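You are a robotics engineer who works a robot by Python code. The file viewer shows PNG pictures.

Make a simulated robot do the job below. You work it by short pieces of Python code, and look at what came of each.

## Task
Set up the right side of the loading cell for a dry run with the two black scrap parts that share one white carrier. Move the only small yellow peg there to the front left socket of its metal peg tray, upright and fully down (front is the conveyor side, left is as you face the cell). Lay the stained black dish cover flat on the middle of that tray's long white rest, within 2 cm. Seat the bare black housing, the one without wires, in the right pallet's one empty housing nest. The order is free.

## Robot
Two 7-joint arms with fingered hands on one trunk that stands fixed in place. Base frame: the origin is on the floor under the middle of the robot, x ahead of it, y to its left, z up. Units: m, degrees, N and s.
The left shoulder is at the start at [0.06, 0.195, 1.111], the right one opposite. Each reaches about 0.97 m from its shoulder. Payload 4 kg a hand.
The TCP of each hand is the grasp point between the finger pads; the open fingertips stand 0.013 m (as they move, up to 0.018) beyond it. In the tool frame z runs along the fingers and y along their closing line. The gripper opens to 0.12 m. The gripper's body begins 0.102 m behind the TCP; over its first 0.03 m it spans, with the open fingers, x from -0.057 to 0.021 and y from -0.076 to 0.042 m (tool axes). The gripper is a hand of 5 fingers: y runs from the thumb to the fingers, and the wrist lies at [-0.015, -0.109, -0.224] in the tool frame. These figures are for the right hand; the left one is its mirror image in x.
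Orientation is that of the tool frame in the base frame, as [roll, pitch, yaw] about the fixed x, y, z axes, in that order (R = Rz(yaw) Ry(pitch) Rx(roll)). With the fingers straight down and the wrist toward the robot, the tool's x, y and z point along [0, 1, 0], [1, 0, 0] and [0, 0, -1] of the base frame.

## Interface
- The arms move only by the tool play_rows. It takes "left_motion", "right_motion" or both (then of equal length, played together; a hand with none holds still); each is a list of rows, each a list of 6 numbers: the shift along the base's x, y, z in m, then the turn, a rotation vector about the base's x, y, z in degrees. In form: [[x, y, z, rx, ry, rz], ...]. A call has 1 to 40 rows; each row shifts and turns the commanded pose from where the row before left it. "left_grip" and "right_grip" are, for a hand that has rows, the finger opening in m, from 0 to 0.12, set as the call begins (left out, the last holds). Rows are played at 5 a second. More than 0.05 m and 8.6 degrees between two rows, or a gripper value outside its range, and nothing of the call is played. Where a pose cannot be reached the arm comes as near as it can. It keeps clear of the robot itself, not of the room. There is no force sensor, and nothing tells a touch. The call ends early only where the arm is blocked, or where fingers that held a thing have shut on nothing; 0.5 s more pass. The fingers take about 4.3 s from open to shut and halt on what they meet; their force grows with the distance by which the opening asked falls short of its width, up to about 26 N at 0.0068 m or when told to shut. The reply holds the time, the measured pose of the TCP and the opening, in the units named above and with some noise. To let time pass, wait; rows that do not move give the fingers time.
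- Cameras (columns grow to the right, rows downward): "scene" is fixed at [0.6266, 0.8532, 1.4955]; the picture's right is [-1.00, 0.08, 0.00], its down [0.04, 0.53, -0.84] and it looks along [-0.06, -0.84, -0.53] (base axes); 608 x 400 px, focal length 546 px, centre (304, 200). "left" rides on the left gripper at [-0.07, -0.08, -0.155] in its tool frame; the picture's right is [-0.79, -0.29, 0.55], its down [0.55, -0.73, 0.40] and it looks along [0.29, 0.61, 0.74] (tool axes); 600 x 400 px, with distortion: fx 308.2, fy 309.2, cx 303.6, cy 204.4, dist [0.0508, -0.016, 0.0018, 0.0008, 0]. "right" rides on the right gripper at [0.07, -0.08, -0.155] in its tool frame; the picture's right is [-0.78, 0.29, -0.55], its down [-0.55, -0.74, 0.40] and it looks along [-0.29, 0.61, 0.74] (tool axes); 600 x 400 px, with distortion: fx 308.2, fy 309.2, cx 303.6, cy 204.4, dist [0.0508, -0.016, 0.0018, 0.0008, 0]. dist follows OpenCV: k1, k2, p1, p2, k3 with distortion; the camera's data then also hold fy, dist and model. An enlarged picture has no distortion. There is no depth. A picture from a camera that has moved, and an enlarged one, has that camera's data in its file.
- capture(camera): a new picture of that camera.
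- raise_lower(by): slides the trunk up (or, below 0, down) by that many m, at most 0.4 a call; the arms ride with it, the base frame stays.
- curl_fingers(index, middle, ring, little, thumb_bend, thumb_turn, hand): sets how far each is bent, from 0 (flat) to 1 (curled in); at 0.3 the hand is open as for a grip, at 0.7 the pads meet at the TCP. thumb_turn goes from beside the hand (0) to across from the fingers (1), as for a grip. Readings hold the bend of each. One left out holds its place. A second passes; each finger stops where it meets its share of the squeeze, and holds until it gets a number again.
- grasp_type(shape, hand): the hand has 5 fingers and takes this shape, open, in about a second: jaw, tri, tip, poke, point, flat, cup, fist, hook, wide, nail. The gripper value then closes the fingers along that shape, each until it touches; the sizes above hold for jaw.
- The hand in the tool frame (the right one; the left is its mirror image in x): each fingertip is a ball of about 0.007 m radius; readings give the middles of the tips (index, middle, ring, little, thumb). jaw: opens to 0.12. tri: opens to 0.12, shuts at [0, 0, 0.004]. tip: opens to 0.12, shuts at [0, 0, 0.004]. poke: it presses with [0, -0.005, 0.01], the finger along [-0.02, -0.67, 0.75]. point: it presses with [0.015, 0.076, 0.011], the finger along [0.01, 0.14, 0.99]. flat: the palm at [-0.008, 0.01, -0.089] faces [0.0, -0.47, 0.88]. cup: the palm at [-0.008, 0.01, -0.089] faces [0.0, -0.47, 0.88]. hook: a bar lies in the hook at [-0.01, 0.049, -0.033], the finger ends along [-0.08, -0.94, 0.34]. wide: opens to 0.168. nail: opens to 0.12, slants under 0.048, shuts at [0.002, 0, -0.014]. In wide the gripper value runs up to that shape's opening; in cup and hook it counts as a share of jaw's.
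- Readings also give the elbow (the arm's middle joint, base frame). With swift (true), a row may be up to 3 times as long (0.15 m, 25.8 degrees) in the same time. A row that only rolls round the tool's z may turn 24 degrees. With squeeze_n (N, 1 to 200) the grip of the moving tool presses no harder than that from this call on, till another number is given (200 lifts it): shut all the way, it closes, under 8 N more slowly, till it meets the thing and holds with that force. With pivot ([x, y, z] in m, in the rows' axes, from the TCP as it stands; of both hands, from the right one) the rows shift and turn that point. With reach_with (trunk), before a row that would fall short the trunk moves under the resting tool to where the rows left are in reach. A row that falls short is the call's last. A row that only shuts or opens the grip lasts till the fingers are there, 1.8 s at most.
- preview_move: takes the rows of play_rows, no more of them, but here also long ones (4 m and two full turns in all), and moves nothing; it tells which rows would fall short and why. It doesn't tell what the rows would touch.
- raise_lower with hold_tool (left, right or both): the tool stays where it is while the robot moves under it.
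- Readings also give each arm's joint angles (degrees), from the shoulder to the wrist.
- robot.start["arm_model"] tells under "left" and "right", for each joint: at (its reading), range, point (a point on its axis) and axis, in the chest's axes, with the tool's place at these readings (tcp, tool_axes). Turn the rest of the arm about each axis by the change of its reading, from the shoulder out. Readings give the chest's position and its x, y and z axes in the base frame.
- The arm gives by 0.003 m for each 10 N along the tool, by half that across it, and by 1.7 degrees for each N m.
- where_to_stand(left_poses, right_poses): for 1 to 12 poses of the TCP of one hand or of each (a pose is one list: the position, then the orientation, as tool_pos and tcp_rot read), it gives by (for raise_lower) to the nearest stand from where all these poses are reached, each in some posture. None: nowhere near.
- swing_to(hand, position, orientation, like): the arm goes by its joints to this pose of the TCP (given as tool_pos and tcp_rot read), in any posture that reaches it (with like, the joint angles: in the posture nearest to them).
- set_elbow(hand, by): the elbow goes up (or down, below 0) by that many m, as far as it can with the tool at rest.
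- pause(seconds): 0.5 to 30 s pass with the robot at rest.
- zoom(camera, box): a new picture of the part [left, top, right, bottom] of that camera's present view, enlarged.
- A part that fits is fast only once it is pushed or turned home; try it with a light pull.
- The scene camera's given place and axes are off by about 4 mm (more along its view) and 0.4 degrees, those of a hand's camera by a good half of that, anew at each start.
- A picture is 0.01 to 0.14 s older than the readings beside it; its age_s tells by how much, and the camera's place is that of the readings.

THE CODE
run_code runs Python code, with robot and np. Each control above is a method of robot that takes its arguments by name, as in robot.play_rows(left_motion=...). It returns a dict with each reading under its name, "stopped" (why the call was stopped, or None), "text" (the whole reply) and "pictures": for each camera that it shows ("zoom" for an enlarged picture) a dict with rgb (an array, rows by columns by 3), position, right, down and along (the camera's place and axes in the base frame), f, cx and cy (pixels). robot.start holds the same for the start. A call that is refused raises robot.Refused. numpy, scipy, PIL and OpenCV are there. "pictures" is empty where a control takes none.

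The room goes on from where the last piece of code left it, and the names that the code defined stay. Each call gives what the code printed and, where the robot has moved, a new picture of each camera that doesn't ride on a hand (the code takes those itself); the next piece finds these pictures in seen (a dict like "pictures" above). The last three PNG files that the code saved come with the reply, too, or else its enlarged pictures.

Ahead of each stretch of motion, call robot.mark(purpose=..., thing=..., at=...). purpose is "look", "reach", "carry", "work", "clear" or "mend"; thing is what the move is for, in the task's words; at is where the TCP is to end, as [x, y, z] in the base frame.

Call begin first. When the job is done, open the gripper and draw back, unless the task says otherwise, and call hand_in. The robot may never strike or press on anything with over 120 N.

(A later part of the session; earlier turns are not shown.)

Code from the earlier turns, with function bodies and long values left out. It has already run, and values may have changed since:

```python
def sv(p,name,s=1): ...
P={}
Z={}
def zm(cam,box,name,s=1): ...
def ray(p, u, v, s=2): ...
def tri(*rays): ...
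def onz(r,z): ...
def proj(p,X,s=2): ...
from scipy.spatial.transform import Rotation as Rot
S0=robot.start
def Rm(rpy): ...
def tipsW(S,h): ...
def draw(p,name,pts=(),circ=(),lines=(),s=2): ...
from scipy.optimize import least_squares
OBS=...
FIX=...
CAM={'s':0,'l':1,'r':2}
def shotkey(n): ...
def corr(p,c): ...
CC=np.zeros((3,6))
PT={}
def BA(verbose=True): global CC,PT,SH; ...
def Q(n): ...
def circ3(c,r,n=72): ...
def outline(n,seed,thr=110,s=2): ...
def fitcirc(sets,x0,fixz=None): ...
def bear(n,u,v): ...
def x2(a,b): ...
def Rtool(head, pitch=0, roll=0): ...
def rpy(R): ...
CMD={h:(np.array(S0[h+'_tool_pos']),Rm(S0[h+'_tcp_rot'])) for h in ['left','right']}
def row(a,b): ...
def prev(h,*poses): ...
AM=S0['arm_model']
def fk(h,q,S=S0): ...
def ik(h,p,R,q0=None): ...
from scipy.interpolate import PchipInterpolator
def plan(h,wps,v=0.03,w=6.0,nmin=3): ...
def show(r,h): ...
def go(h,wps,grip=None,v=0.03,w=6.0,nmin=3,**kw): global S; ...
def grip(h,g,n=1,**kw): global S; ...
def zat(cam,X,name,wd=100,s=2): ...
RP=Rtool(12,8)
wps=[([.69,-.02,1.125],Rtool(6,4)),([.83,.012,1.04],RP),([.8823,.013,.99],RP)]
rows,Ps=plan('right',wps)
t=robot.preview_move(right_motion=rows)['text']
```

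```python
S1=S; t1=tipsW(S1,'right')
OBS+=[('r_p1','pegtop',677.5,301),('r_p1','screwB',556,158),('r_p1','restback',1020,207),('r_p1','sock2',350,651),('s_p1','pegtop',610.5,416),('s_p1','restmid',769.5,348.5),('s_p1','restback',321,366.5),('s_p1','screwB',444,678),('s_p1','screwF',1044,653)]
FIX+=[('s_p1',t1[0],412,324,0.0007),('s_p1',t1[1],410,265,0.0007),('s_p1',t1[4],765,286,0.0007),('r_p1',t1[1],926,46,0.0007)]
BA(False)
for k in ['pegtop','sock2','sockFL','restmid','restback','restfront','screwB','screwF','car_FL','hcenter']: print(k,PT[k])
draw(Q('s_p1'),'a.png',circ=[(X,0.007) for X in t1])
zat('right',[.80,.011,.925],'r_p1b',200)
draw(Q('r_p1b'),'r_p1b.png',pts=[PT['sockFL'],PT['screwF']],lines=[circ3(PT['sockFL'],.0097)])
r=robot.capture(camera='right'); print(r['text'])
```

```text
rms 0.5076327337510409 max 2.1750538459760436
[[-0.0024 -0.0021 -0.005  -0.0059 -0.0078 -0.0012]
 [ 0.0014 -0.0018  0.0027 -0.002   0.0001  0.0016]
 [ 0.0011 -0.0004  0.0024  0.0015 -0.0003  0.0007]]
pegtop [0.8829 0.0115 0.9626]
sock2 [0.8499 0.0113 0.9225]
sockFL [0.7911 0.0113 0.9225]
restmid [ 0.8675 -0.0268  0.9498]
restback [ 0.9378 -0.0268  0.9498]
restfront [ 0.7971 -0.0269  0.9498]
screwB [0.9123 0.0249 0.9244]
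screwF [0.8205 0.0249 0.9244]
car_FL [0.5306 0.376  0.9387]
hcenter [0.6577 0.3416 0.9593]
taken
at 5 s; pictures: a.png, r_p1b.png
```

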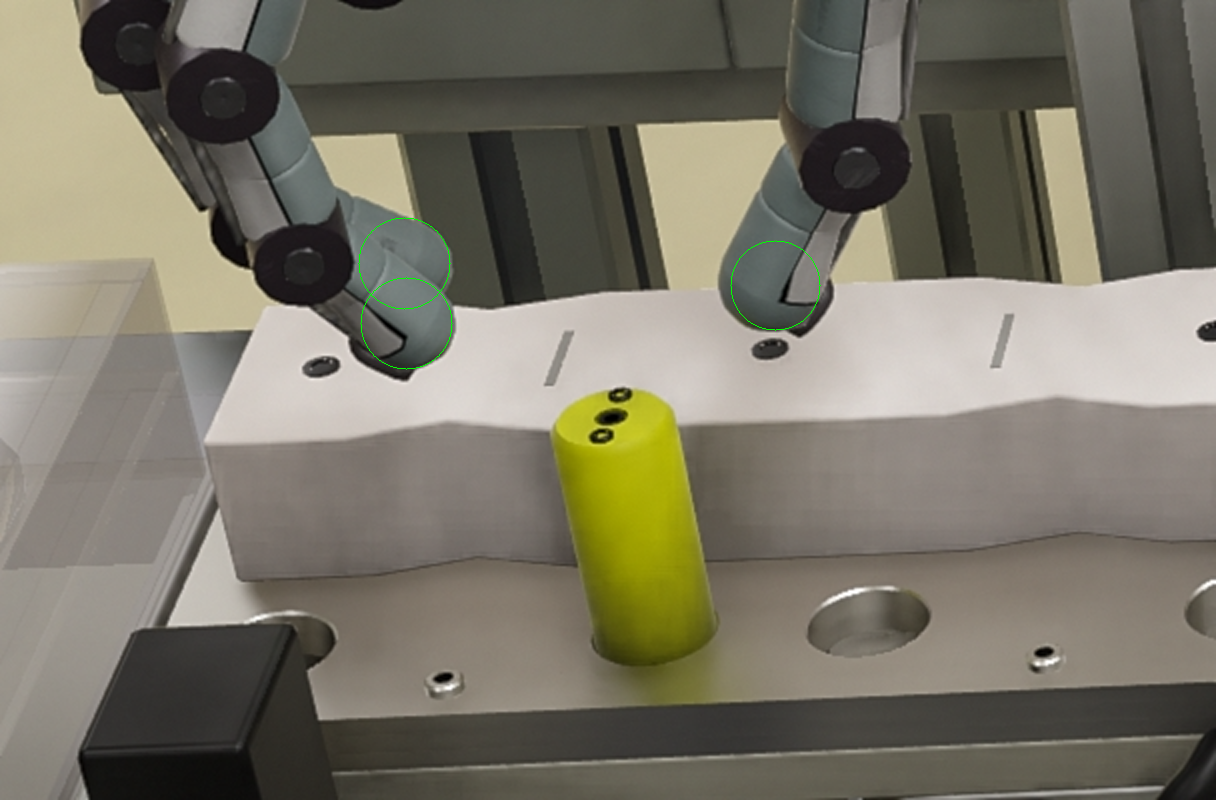

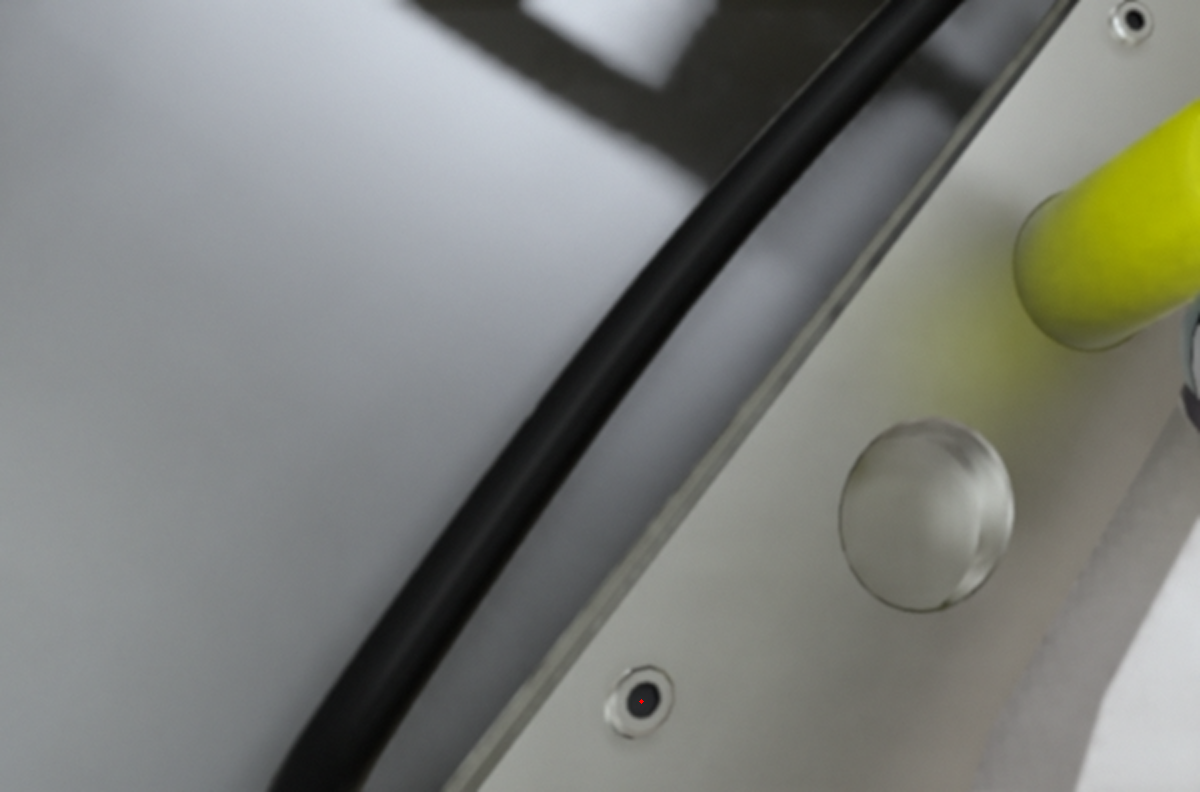

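```python
OBS+=[('r_p1b','screwF',643.5,700),('r_p1b','screwB',1134,20)]
robot.mark(purpose='reach',thing='small yellow peg',at=[.8818,.0112,.955])
go('right',[([.8818,.0112,.955],RP)],v=0.012)
grip('right',0.0,squeeze_n=8)
zat('scene',[.8823,.011,.95],'s_p2',102); zat('right',[.88,.011,.945],'r_p2',200)
```

```text
stopped: None t 6.5
 pos [0.8815, 0.0106, 0.9544] cmd [0.8818 0.0112 0.955 ] roterr [-0.0562 -0.2164  0.0002] w 0.0382
 bend [0.57, 0.57, 0.95, 0.96, 0.57, 1.0] tips [[0.0076, 0.026, 0.0048], [-0.0073, 0.0263, 0.0033], [-0.0233, -0.0094, -0.0667], [-0.0372, -0.0102, -0.0734], [-0.0001, -0.0272, 0.0046]]
 q [-13.8, 72.6, 10.5, 43.1, -53.2, 31.7, 31.5] elbow [0.3957, -0.1365, 1.2083] chest [0.003, 0.0005, 1.1113]
[[ 0.9058  0.0235  0.9533]
 [ 0.9089  0.009   0.9549]
 [ 0.8679 -0.016   1.0191]
 [ 0.8691 -0.0299  1.0257]
 [ 0.8558  0.005   0.946 ]]
stopped: None t 9.6
 pos [0.8804, 0.0092, 0.9551] cmd [0.8818 0.0112 0.955 ] roterr [ 0.0416 -0.1956 -0.    ] w 0.0115
 bend [0.67, 0.67, 1.0, 1.0, 0.65, 1.0] tips [[0.0099, 0.0107, 0.0053], [-0.0091, 0.0116, 0.0043], [-0.0245, -0.0062, -0.0781], [-0.0387, -0.0073, -0.0839], [0.0002, -0.015, 0.003]]
 q [-13.8, 72.0, 10.0, 44.1, -53.1, 31.2, 32.0] elbow [0.3931, -0.1379, 1.2082] chest [0.0031, 0.0006, 1.1113]
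[[ 0.8894  0.0212  0.9514]
 [ 0.8941  0.0028  0.9525]
 [ 0.8686 -0.0184  1.0315]
 [ 0.8697 -0.0326  1.0371]
 [ 0.8663  0.0064  0.95  ]]
at 10 s; pictures: scene, s_p2.png, r_p2.png
```

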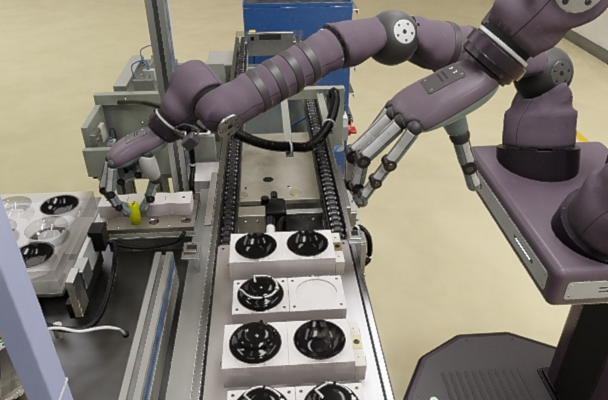

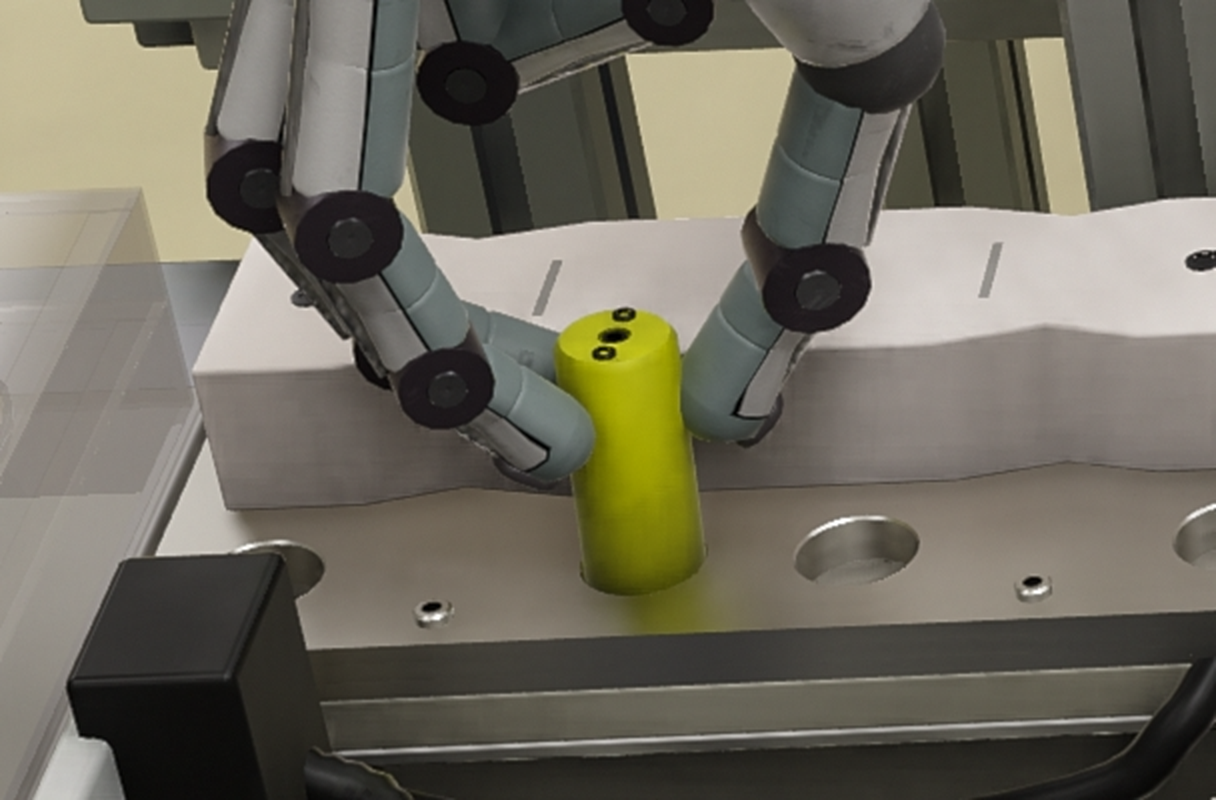

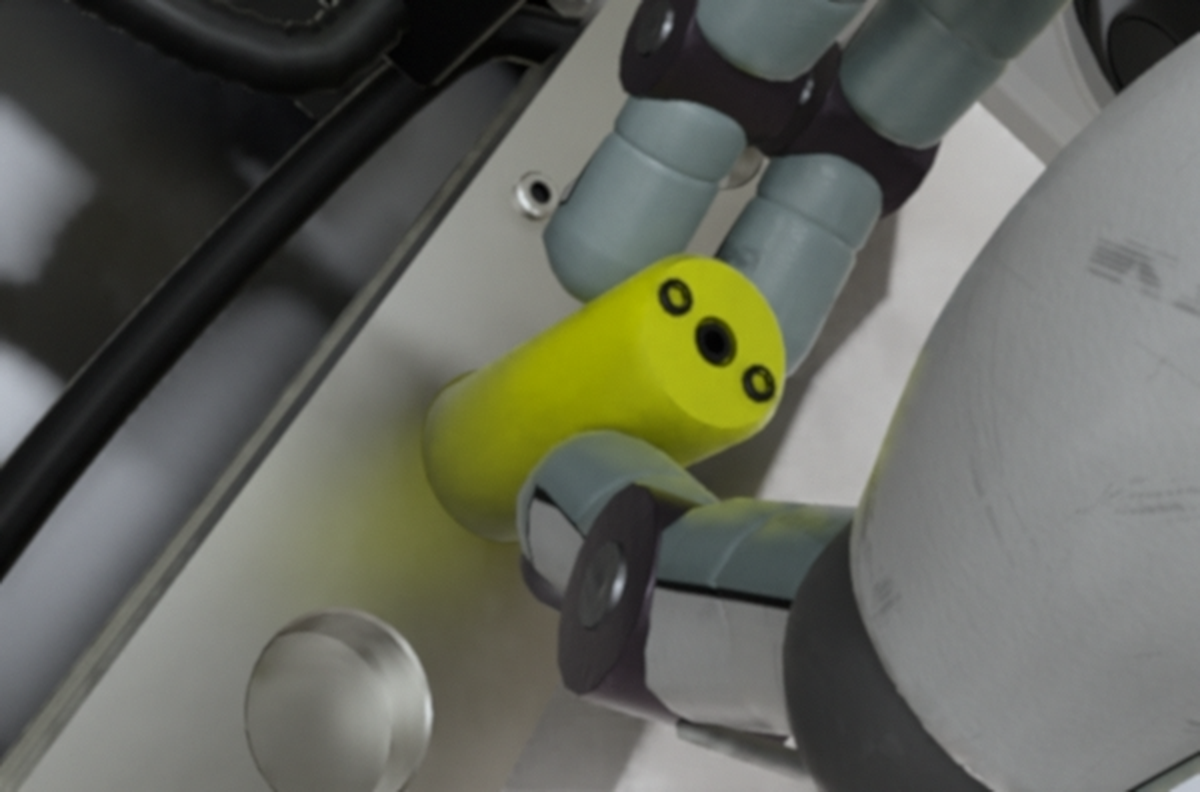

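```python
robot.mark(purpose='carry',thing='small yellow peg',at=[.7905,.0112,.955])
go('right',[([.8818,.0112,.970],RP),([.868,.0112,.981],RP),([.81,.0112,.981],RP),([.7905,.0112,.972],RP)],v=0.014)
zat('scene',[.80,.011,.95],'s_p3',102); zat('right',[.791,.011,.95],'r_p3',200); zat('left',[.791,.011,.95],'l_p3',110)
```

```text
stopped: None t 12.3
 pos [0.7874, 0.0081, 0.9747] cmd [0.7905 0.0112 0.972 ] roterr [ 0.0414 -0.1957 -0.1   ] w 0.0109
 bend [0.67, 0.67, 1.0, 1.0, 0.66, 1.0] tips [[0.0099, 0.0107, 0.0053], [-0.0076, 0.0124, 0.0045], [-0.0245, -0.0062, -0.0781], [-0.0387, -0.0073, -0.0839], [0.0001, -0.0146, 0.0042]]
 q [-28.6, 52.9, -15.1, 82.8, -58.5, 11.7, 57.9] elbow [0.3306, -0.1315, 1.3295] chest [0.0027, 0.0005, 1.1108]
[[ 0.7965  0.0201  0.971 ]
 [ 0.8016  0.0033  0.972 ]
 [ 0.7755 -0.0194  1.0511]
 [ 0.7766 -0.0337  1.0567]
 [ 0.7738  0.0053  0.9685]]
at 12 s; pictures: scene, s_p3.png, r_p3.png, l_p3.png
```

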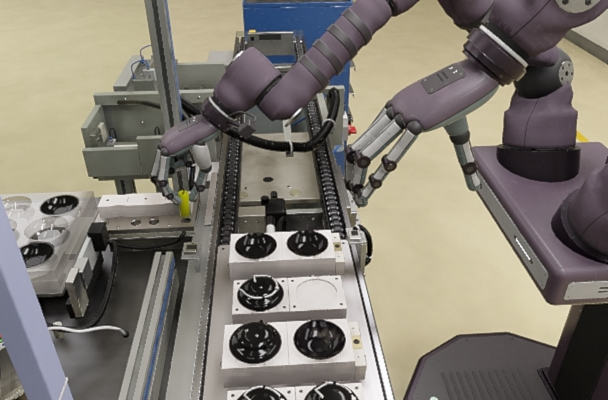

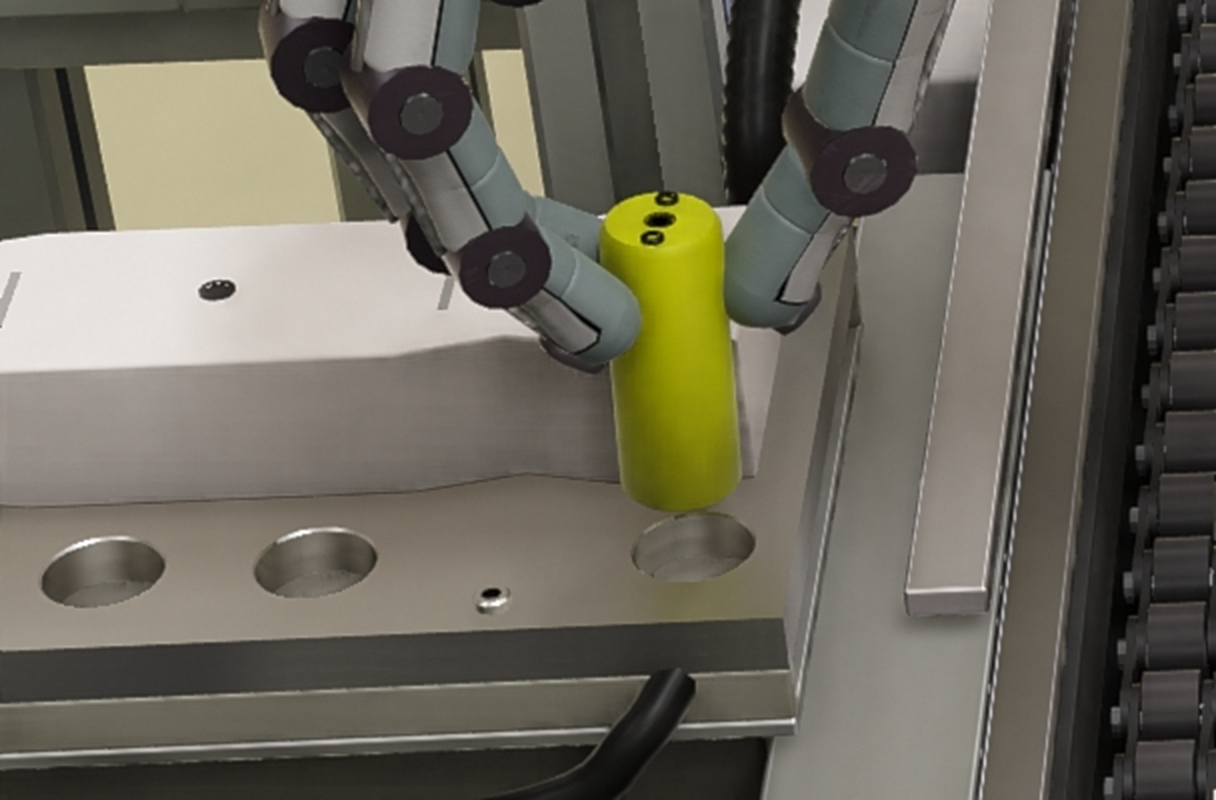

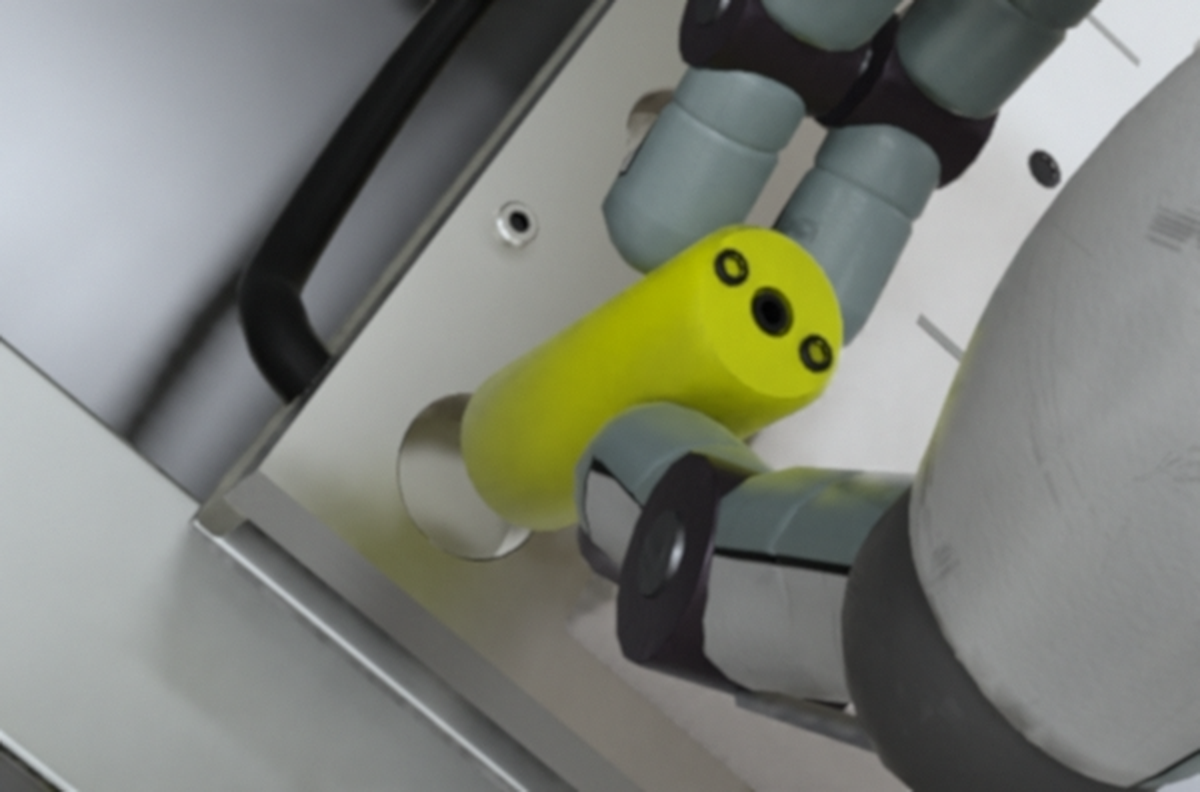

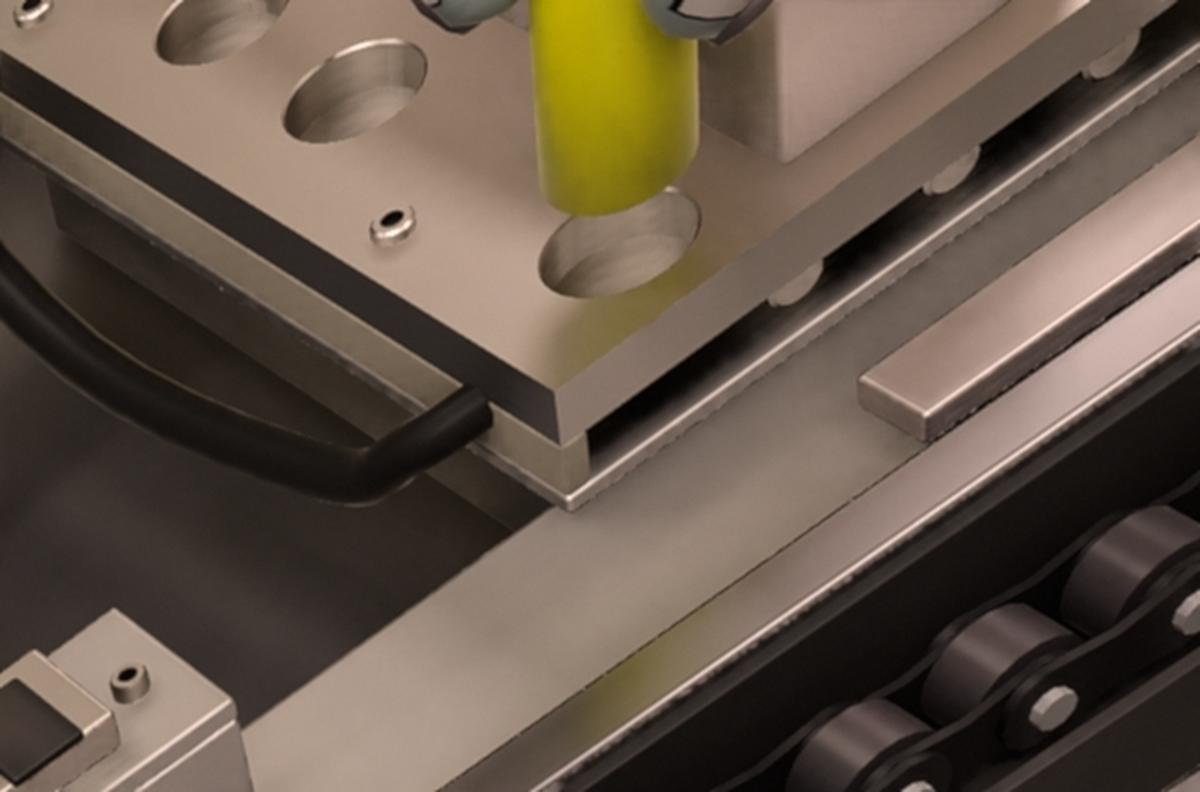

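```python
print(S['text']); S3=S
OBS+=[('r_p3','screwF',519,220.5),('r_p3','restmid',1045,168.5),('r_p3','trayFL',259,470),('s_p3','screwF',491,594),('s_p3','restmid',216.5,290),('s_p3','sockFL',693,547),('s_p3','sock2',315.5,562.5),('s_p3','trayFL',784,618),
('l_p3','screwF',392,218),('l_p3','sockFL',620,242),('l_p3','sock2',355,90),('l_p3','sens',129,675),('l_p3','trayFL',555,391),('r_p3','pegtop3',772,311),('s_p3','pegtop3',659,219)]
BA(False)
for k in ['pegtop3','sockFL','sock2','restmid']: print(k,PT[k])
def pegfit(sides,bots,top,x0):
    # cylinder r: side silhouette points, and points on the outline of the lower end
    def res(x):
        B=x[:3]; a=top-B; a/=np.linalg.norm(a); r=[]
        for n,u,v in sides:
            o,d=ray(Q(n),u,v); m=np.cross(a,d); m/=np.linalg.norm(m); r.append(abs((B-o)@m)-x[3])
        for n,u,v in bots:
            o,d=ray(Q(n),u,v); X=o+d*((B-o)@a)/(d@a); r.append(np.linalg.norm(X-B)-x[3])
        return np.array(r)*1000
    s=least_squares(res,x0,x_scale=.001); print('res',np.round(s.fun,2)); return s.x
sides=[('s_p3',617,460),('s_p3',741,450),('s_p3',611,390),('s_p3',600,232),('s_p3',723,232),('l_p3',539,170),('l_p3',698,120),('l_p3',532,40),('l_p3',697,55),('r_p3',520,355),('r_p3',620,294),('r_p3',780,418)]
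bots=[('s_p3',680,510),('s_p3',640,503),('s_p3',725,497),('l_p3',590,216),('l_p3',650,199),('l_p3',555,206),('l_p3',683,174),('r_p3',461,440),('r_p3',485,502),('r_p3',545,531)]
x=pegfit(sides,bots,PT['pegtop3'],[.79,.011,.935,.0093]); print(x)
a=PT['pegtop3']-x[:3]; print('len',np.linalg.norm(a),'tilt',np.degrees(a[:2]/a[2]))
sk,e=fitcirc([('s_p3',[(631,552),(756,541),(685,582),(700,512)]),('r_p3',[(397,470),(480,560),(420,413),(425,535),(460,393),(520,547)]),('l_p3',[(538,268),(702,215),(590,297),(670,265)])],[.79,.011,.9224,.01]); print('sock',sk,e)
```

```text
time_s: 12.3
left_tool_pos: [0.4641, 0.3318, 1.1772]
left_tcp_rot: [-179.9, 0.2, 90.1]
left_gripper_width: 0.1199
left_shape: jaw
left_bend: [0.3, 0.3, 0.3, 0.3, 0.3, 0.97]
left_fingertips: [[-0.0059, 0.0673, 0.0049], [0.0105, 0.0676, 0.0054], [0.0285, 0.068, 0.0008], [0.0431, 0.0691, -0.0187], [-0.0005, -0.0667, 0.0027]]
left_joint angles: [7.5, -17.0, 8.3, 120.9, -22.5, 40.0, 7.2]
left_elbow: [-0.0068, 0.2985, 1.4422]
right_tool_pos: [0.7874, 0.0081, 0.9747]
right_tcp_rot: [171.8, 0.0, 101.9]
right_gripper_width: 0.0109
right_shape: tri
right_bend: [0.67, 0.67, 1.0, 1.0, 0.66, 1.0]
right_fingertips: [[0.0099, 0.0107, 0.0053], [-0.0076, 0.0124, 0.0045], [-0.0245, -0.0062, -0.0781], [-0.0387, -0.0073, -0.0839], [0.0001, -0.0146, 0.0042]]
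right_joint angles: [-28.6, 52.9, -15.1, 82.8, -58.5, 11.7, 57.9]
right_elbow: [0.3306, -0.1315, 1.3295]
right joints allow a turn about the tool's z of: [80.0, -70.0]
trunk travel left (down, up): [-0.533, 0.057]
chest position: [0.0027, 0.0005, 1.1108]
chest axes: [[1.0, 0.0, -0.0018], [0.0, 1.0, -0.0008], [0.0018, 0.0008, 1.0]]
rms 0.5221291824222694 max 2.2028788483492736
[[-0.0019 -0.0025 -0.0048 -0.0065 -0.0084 -0.0005]
 [ 0.0014 -0.0021  0.0026 -0.0011 -0.0003  0.0011]
 [ 0.0012 -0.0006  0.0018  0.0004 -0.0002  0.0008]]
pegtop3 [0.7893 0.0098 0.9819]
sockFL [0.7912 0.0113 0.9222]
sock2 [0.85   0.0113 0.9223]
restmid [ 0.8676 -0.0269  0.9496]
res [ 0.32  0.14  0.27 -0.2  -0.02  0.02 -0.14 -0.31 -0.03  0.27 -0.14 -0.18 -0.12 -0.18 -0.11  0.15  0.28 -0.2   0.27  0.07 -0.1  -0.07]
[0.7917 0.0099 0.9345 0.0093]
len 0.047418162948338685 tilt [-2.9457 -0.1043]
sock [0.7913 0.0113 0.9222 0.0097] 4.189158426119721e-05
at 12 s; pictures: none, as the robot has not moved
```

```python
def rel(h,d,rv=(0,0,0)): return (CMD[h][0]+np.array(d),Rot.from_rotvec(rv,degrees=True).as_matrix()@CMD[h][1])
robot.mark(purpose='carry',thing='small yellow peg',at=[.789,.0095,.955])
go('right',[rel('right',[.0016,.0014,-.0093],[0,2.9,0])],v=0.006)
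zat('scene',[.80,.011,.95],'s_p4',102); zat('right',[.791,.011,.945],'r_p4',200); zat('left',[.791,.011,.95],'l_p4',110)
```

```text
stopped: None t 13.4
 pos [0.7891, 0.0115, 0.9639] cmd [0.7921 0.0126 0.9627] roterr [ 0.0049 -0.0365 -0.1855] w 0.0109
 bend [0.67, 0.67, 1.0, 1.0, 0.66, 1.0] tips [[0.0099, 0.0107, 0.0053], [-0.0076, 0.0124, 0.0045], [-0.0245, -0.0062, -0.0781], [-0.0387, -0.0073, -0.0839], [0.0001, -0.0146, 0.0042]]
 q [-23.0, 54.0, -6.1, 78.8, -56.3, 18.2, 51.6] elbow [0.3464, -0.1472, 1.3162] chest [0.0027, 0.0004, 1.1108]
[[ 0.798   0.0235  0.9597]
 [ 0.8031  0.0067  0.9605]
 [ 0.7813 -0.016   1.0409]
 [ 0.7826 -0.0303  1.0464]
 [ 0.7752  0.0088  0.9584]]
at 13 s; pictures: scene, s_p4.png, r_p4.png, l_p4.png
```

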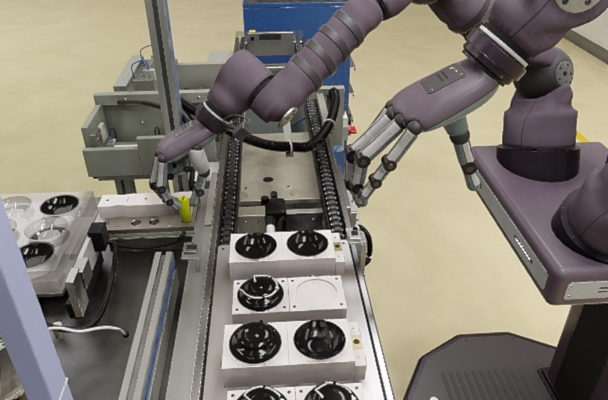

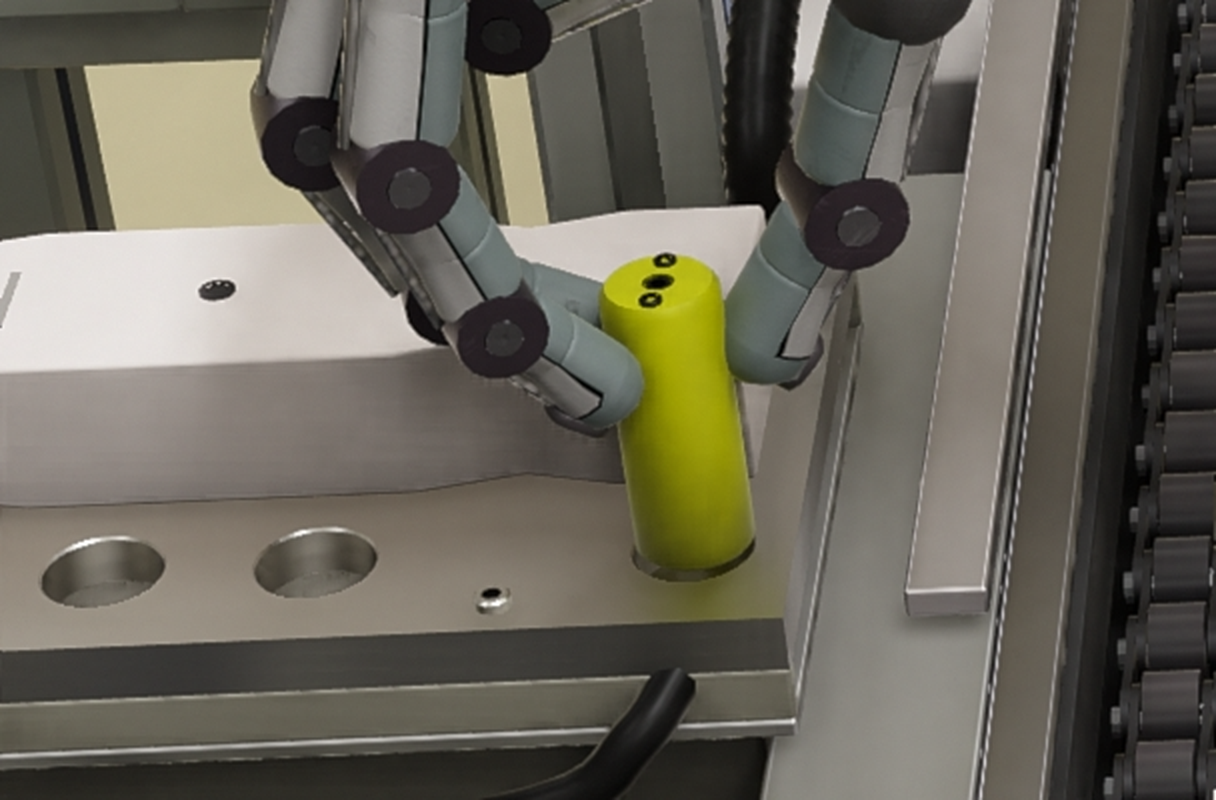

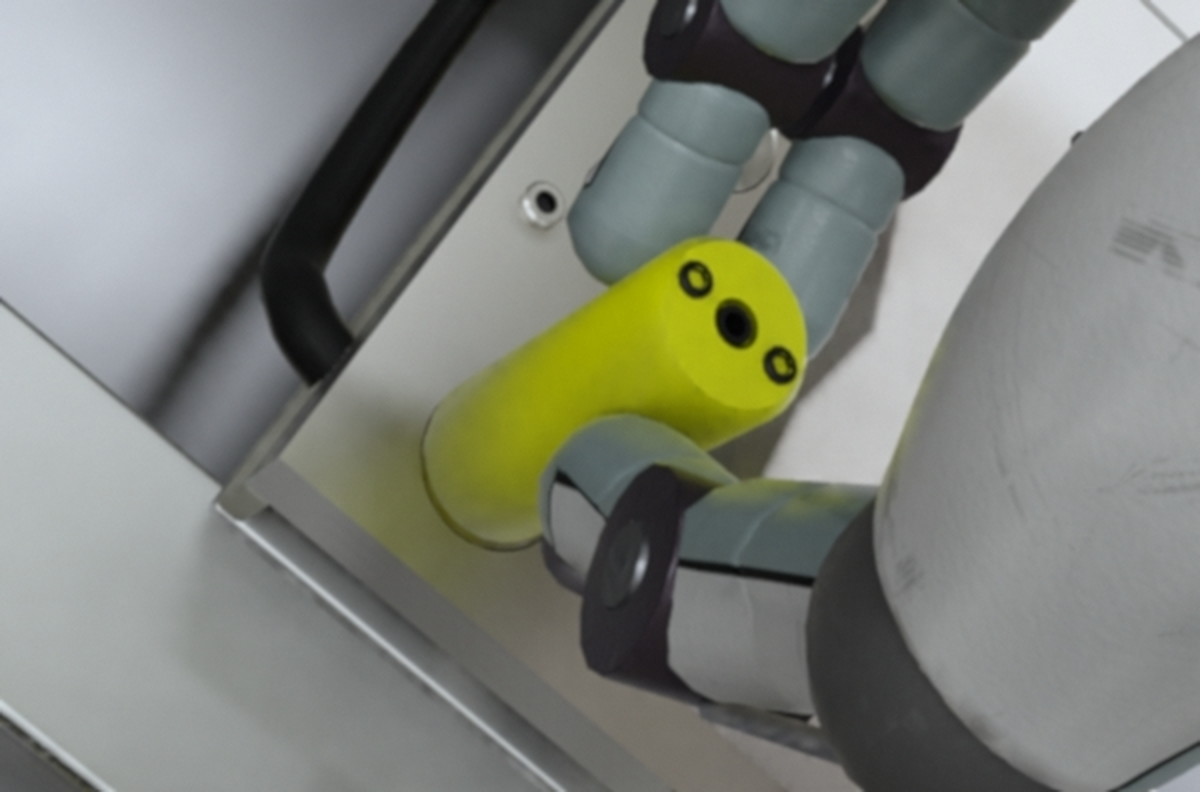

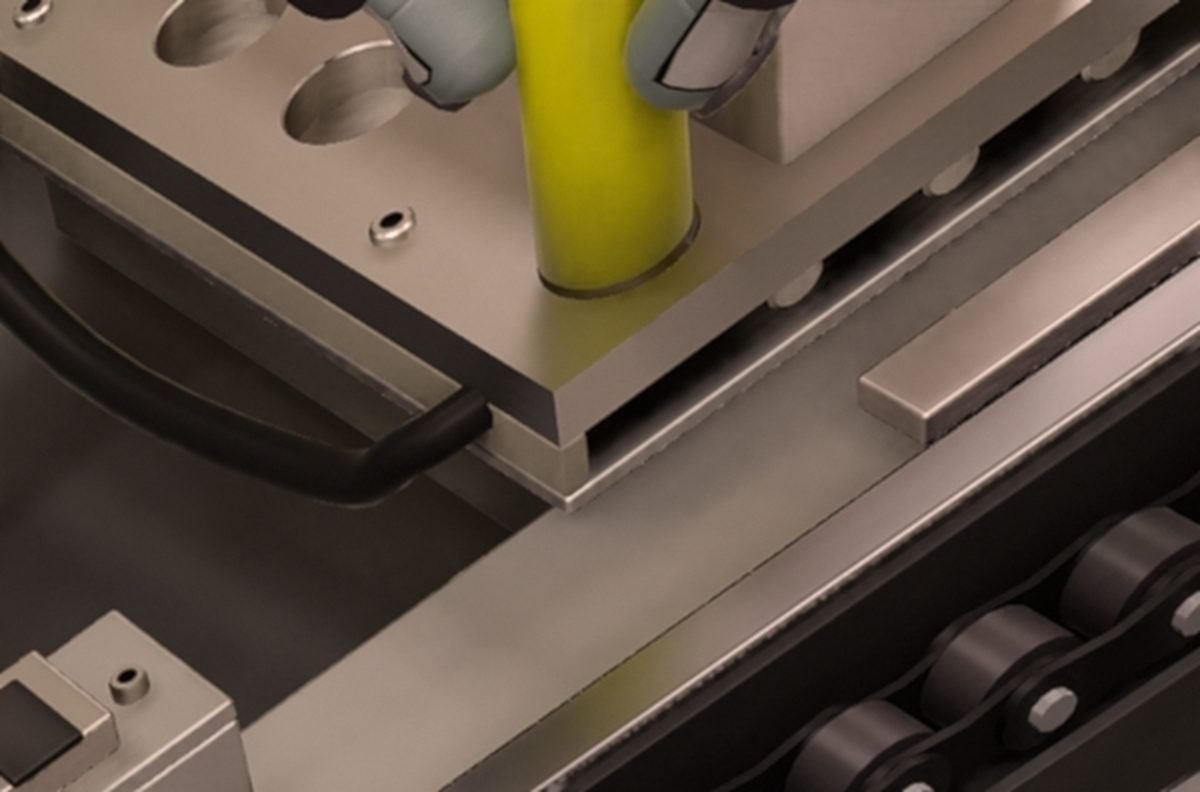

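```python
print(tri(ray(Q('s_p4'),657.5,281),ray(Q('r_p4'),736,323)))
robot.mark(purpose='carry',thing='small yellow peg',at=[.789,.0105,.954])
go('right',[rel('right',[0.0001,-0.0002,-.0105])],v=0.003)
zat('scene',[.80,.011,.95],'s_p5',102); zat('right',[.791,.011,.945],'r_p5',200); zat('left',[.791,.011,.95],'l_p5',110)
print('expected top in scene',proj(Q('s_p5'),[.7912,.0113,PT['pegtop'][2]]))
```

```text
(array([0.7905, 0.0113, 0.9716]), [0.0003, 0.0003])
stopped: None t 14.8
 pos [0.7899, 0.0114, 0.9548] cmd [0.7922 0.0124 0.9522] roterr [ 0.0049 -0.0365 -0.1855] w 0.011
 bend [0.67, 0.67, 1.0, 1.0, 0.66, 1.0] tips [[0.0099, 0.0107, 0.0053], [-0.0076, 0.0124, 0.0045], [-0.0245, -0.0062, -0.0781], [-0.0387, -0.0073, -0.0839], [0.0001, -0.0146, 0.0042]]
 q [-23.5, 54.8, -7.6, 79.1, -56.6, 16.7, 52.7] elbow [0.3428, -0.1421, 1.312] chest [0.0027, 0.0005, 1.1108]
[[ 0.7988  0.0234  0.9506]
 [ 0.8039  0.0066  0.9514]
 [ 0.7821 -0.0161  1.0318]
 [ 0.7834 -0.0304  1.0373]
 [ 0.776   0.0087  0.9493]]
expected top in scene [[662.0868 332.0119]]
at 15 s; pictures: scene, s_p5.png, r_p5.png, l_p5.png
```

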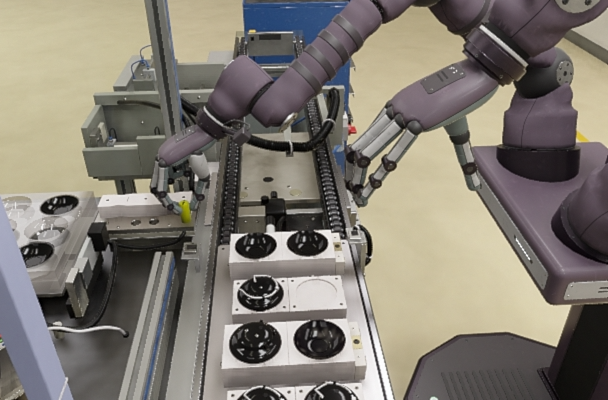

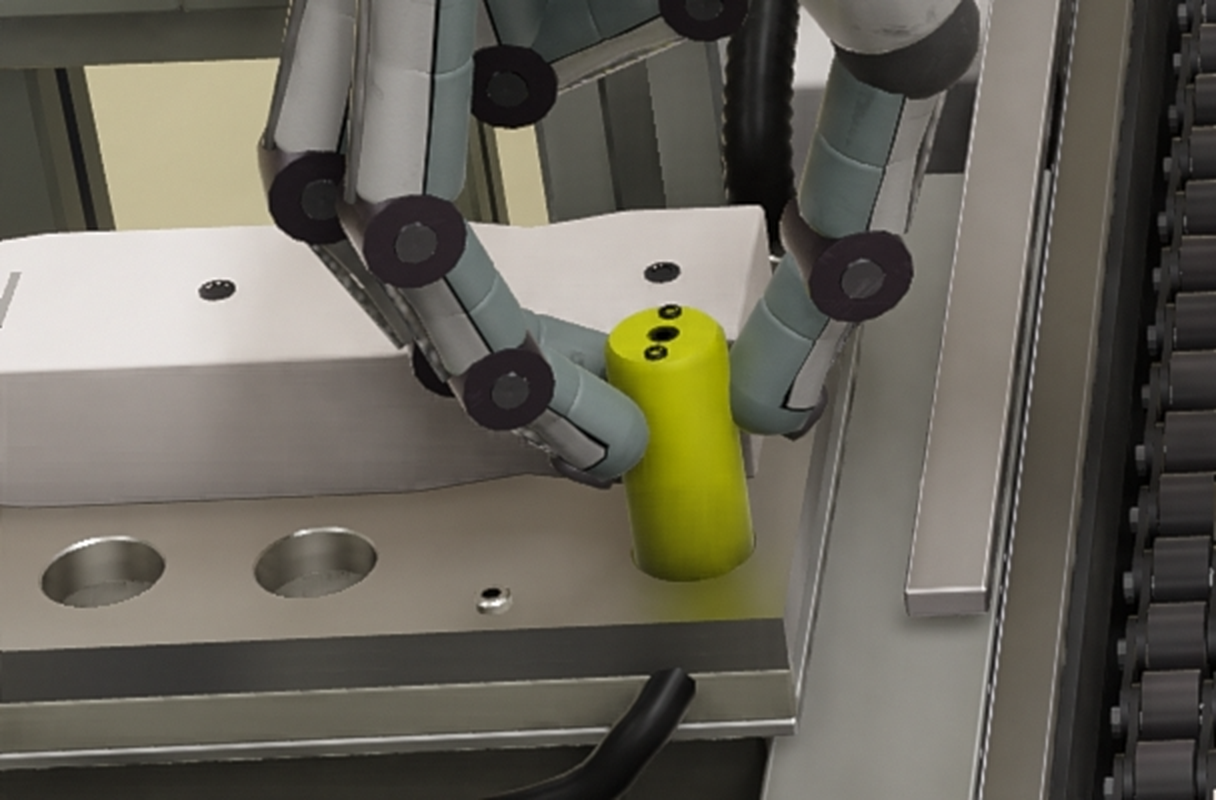

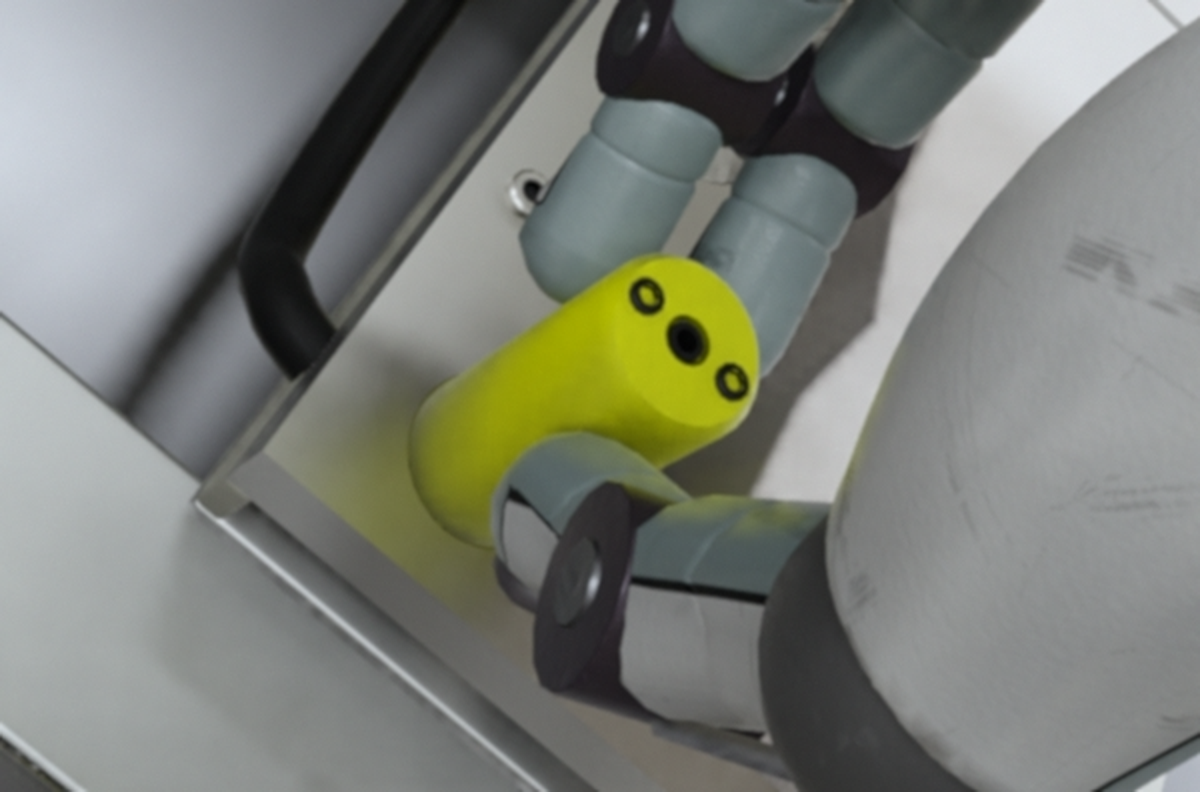

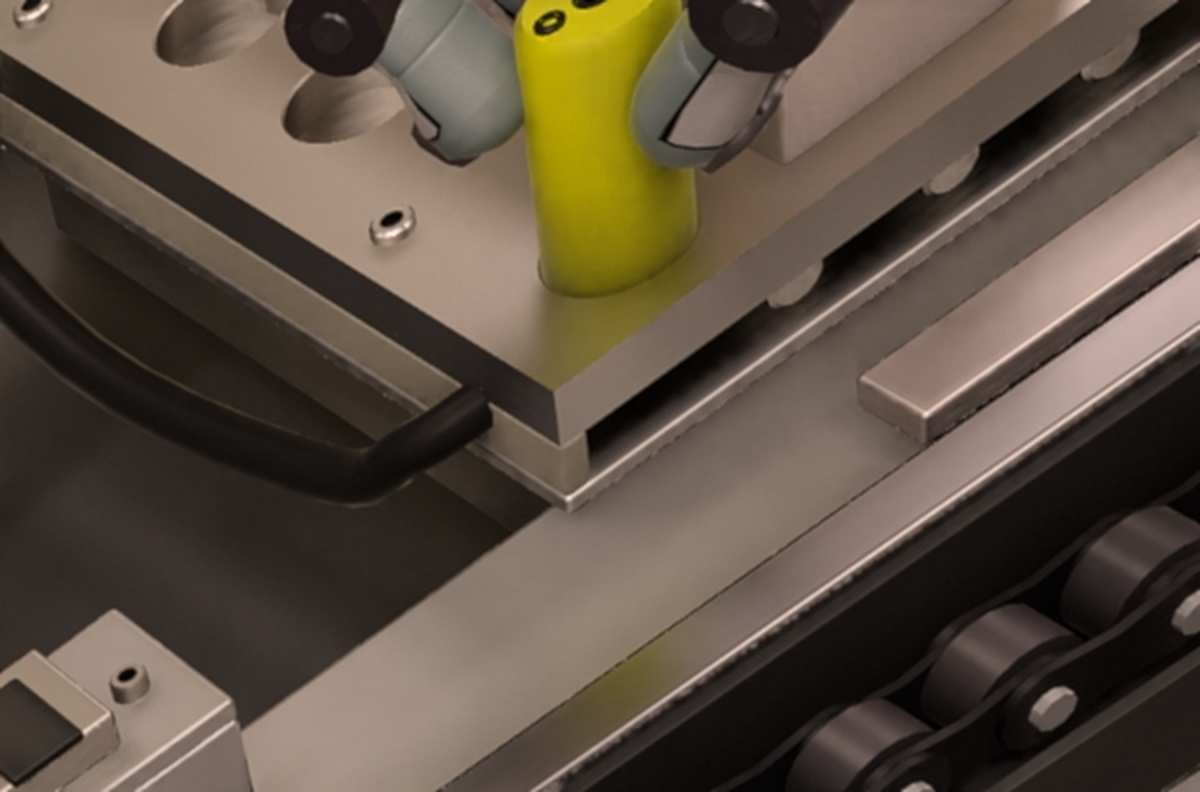

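```python
def sync(h): CMD[h]=(np.array(S[h+'_tool_pos']),CMD[h][1])
Rn=CMD['right'][1]
wps=[([.790,.0124,1.0],Rn),([.70,-.01,1.09],Rtool(12,2)),([.56,-.16,1.16],Rtool(12,0))]
rows,Ps=plan('right',wps,v=0.035); t=robot.preview_move(right_motion=rows)['text']; print(len(rows),t)
if t.startswith('every row'):
    robot.mark(purpose='clear',thing='small yellow peg',at=[.56,-.16,1.16])
    grip('right',0.036)
    go('right',wps,grip=0.068,v=0.035)
    zat('scene',[.80,.011,.95],'s_p6',102); zat('scene',[.56,-.16,1.17],'s_rh6',102)
    draw(Q('s_rh6'),'s_rh6.png',circ=[(X,0.007) for X in tipsW(S,'right')])
```

```text
15 every row is in reach
right fingertips at the last pose, as now bent (base frame): [[0.567, -0.15, 1.156], [0.571, -0.167, 1.158], [0.557, -0.186, 1.24], [0.559, -0.2, 1.246], [0.543, -0.164, 1.157]]
stopped: None t 16.2
 pos [0.7898, 0.0113, 0.9544] cmd [0.7922 0.0124 0.9522] roterr [ 0.0049 -0.0365 -0.1855] w 0.0368
 bend [0.58, 0.58, 0.95, 0.96, 0.58, 1.0] tips [[0.0085, 0.025, 0.0058], [-0.0082, 0.0261, 0.0045], [-0.0238, -0.0106, -0.0662], [-0.0373, -0.0112, -0.074], [-0.0014, -0.0277, 0.0044]]
 q [-23.4, 54.9, -7.6, 79.1, -56.6, 16.7, 52.7] elbow [0.3428, -0.1421, 1.312] chest [0.0027, 0.0005, 1.1108]
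[[ 0.8129  0.0249  0.951 ]
 [ 0.8173  0.0087  0.9522]
 [ 0.7786 -0.016   1.0191]
 [ 0.7801 -0.0296  1.0267]
 [ 0.7635  0.0044  0.9475]]
stopped: None t 19.9
 pos [0.5575, -0.163, 1.1612] cmd [ 0.56 -0.16  1.16] roterr [-0.1751 -0.1391 -0.1998] w 0.0673
 bend [0.47, 0.47, 0.95, 0.96, 0.48, 1.0] tips [[0.0101, 0.0413, 0.0046], [-0.0079, 0.0423, 0.0051], [-0.0244, -0.0108, -0.0659], [-0.037, -0.0103, -0.074], [-0.0007, -0.042, 0.0044]]
 q [-17.4, 1.8, 3.0, 115.0, -36.5, 36.7, 26.5] elbow [0.1064, -0.3009, 1.446] chest [0.0021, 0.0007, 1.1107]
[[ 0.5959 -0.1447  1.1566]
 [ 0.6005 -0.1621  1.1562]
 [ 0.5518 -0.1889  1.2272]
 [ 0.5548 -0.2011  1.2353]
 [ 0.5165 -0.1723  1.1567]]
at 20 s; pictures: scene, s_p6.png, s_rh6.png
```

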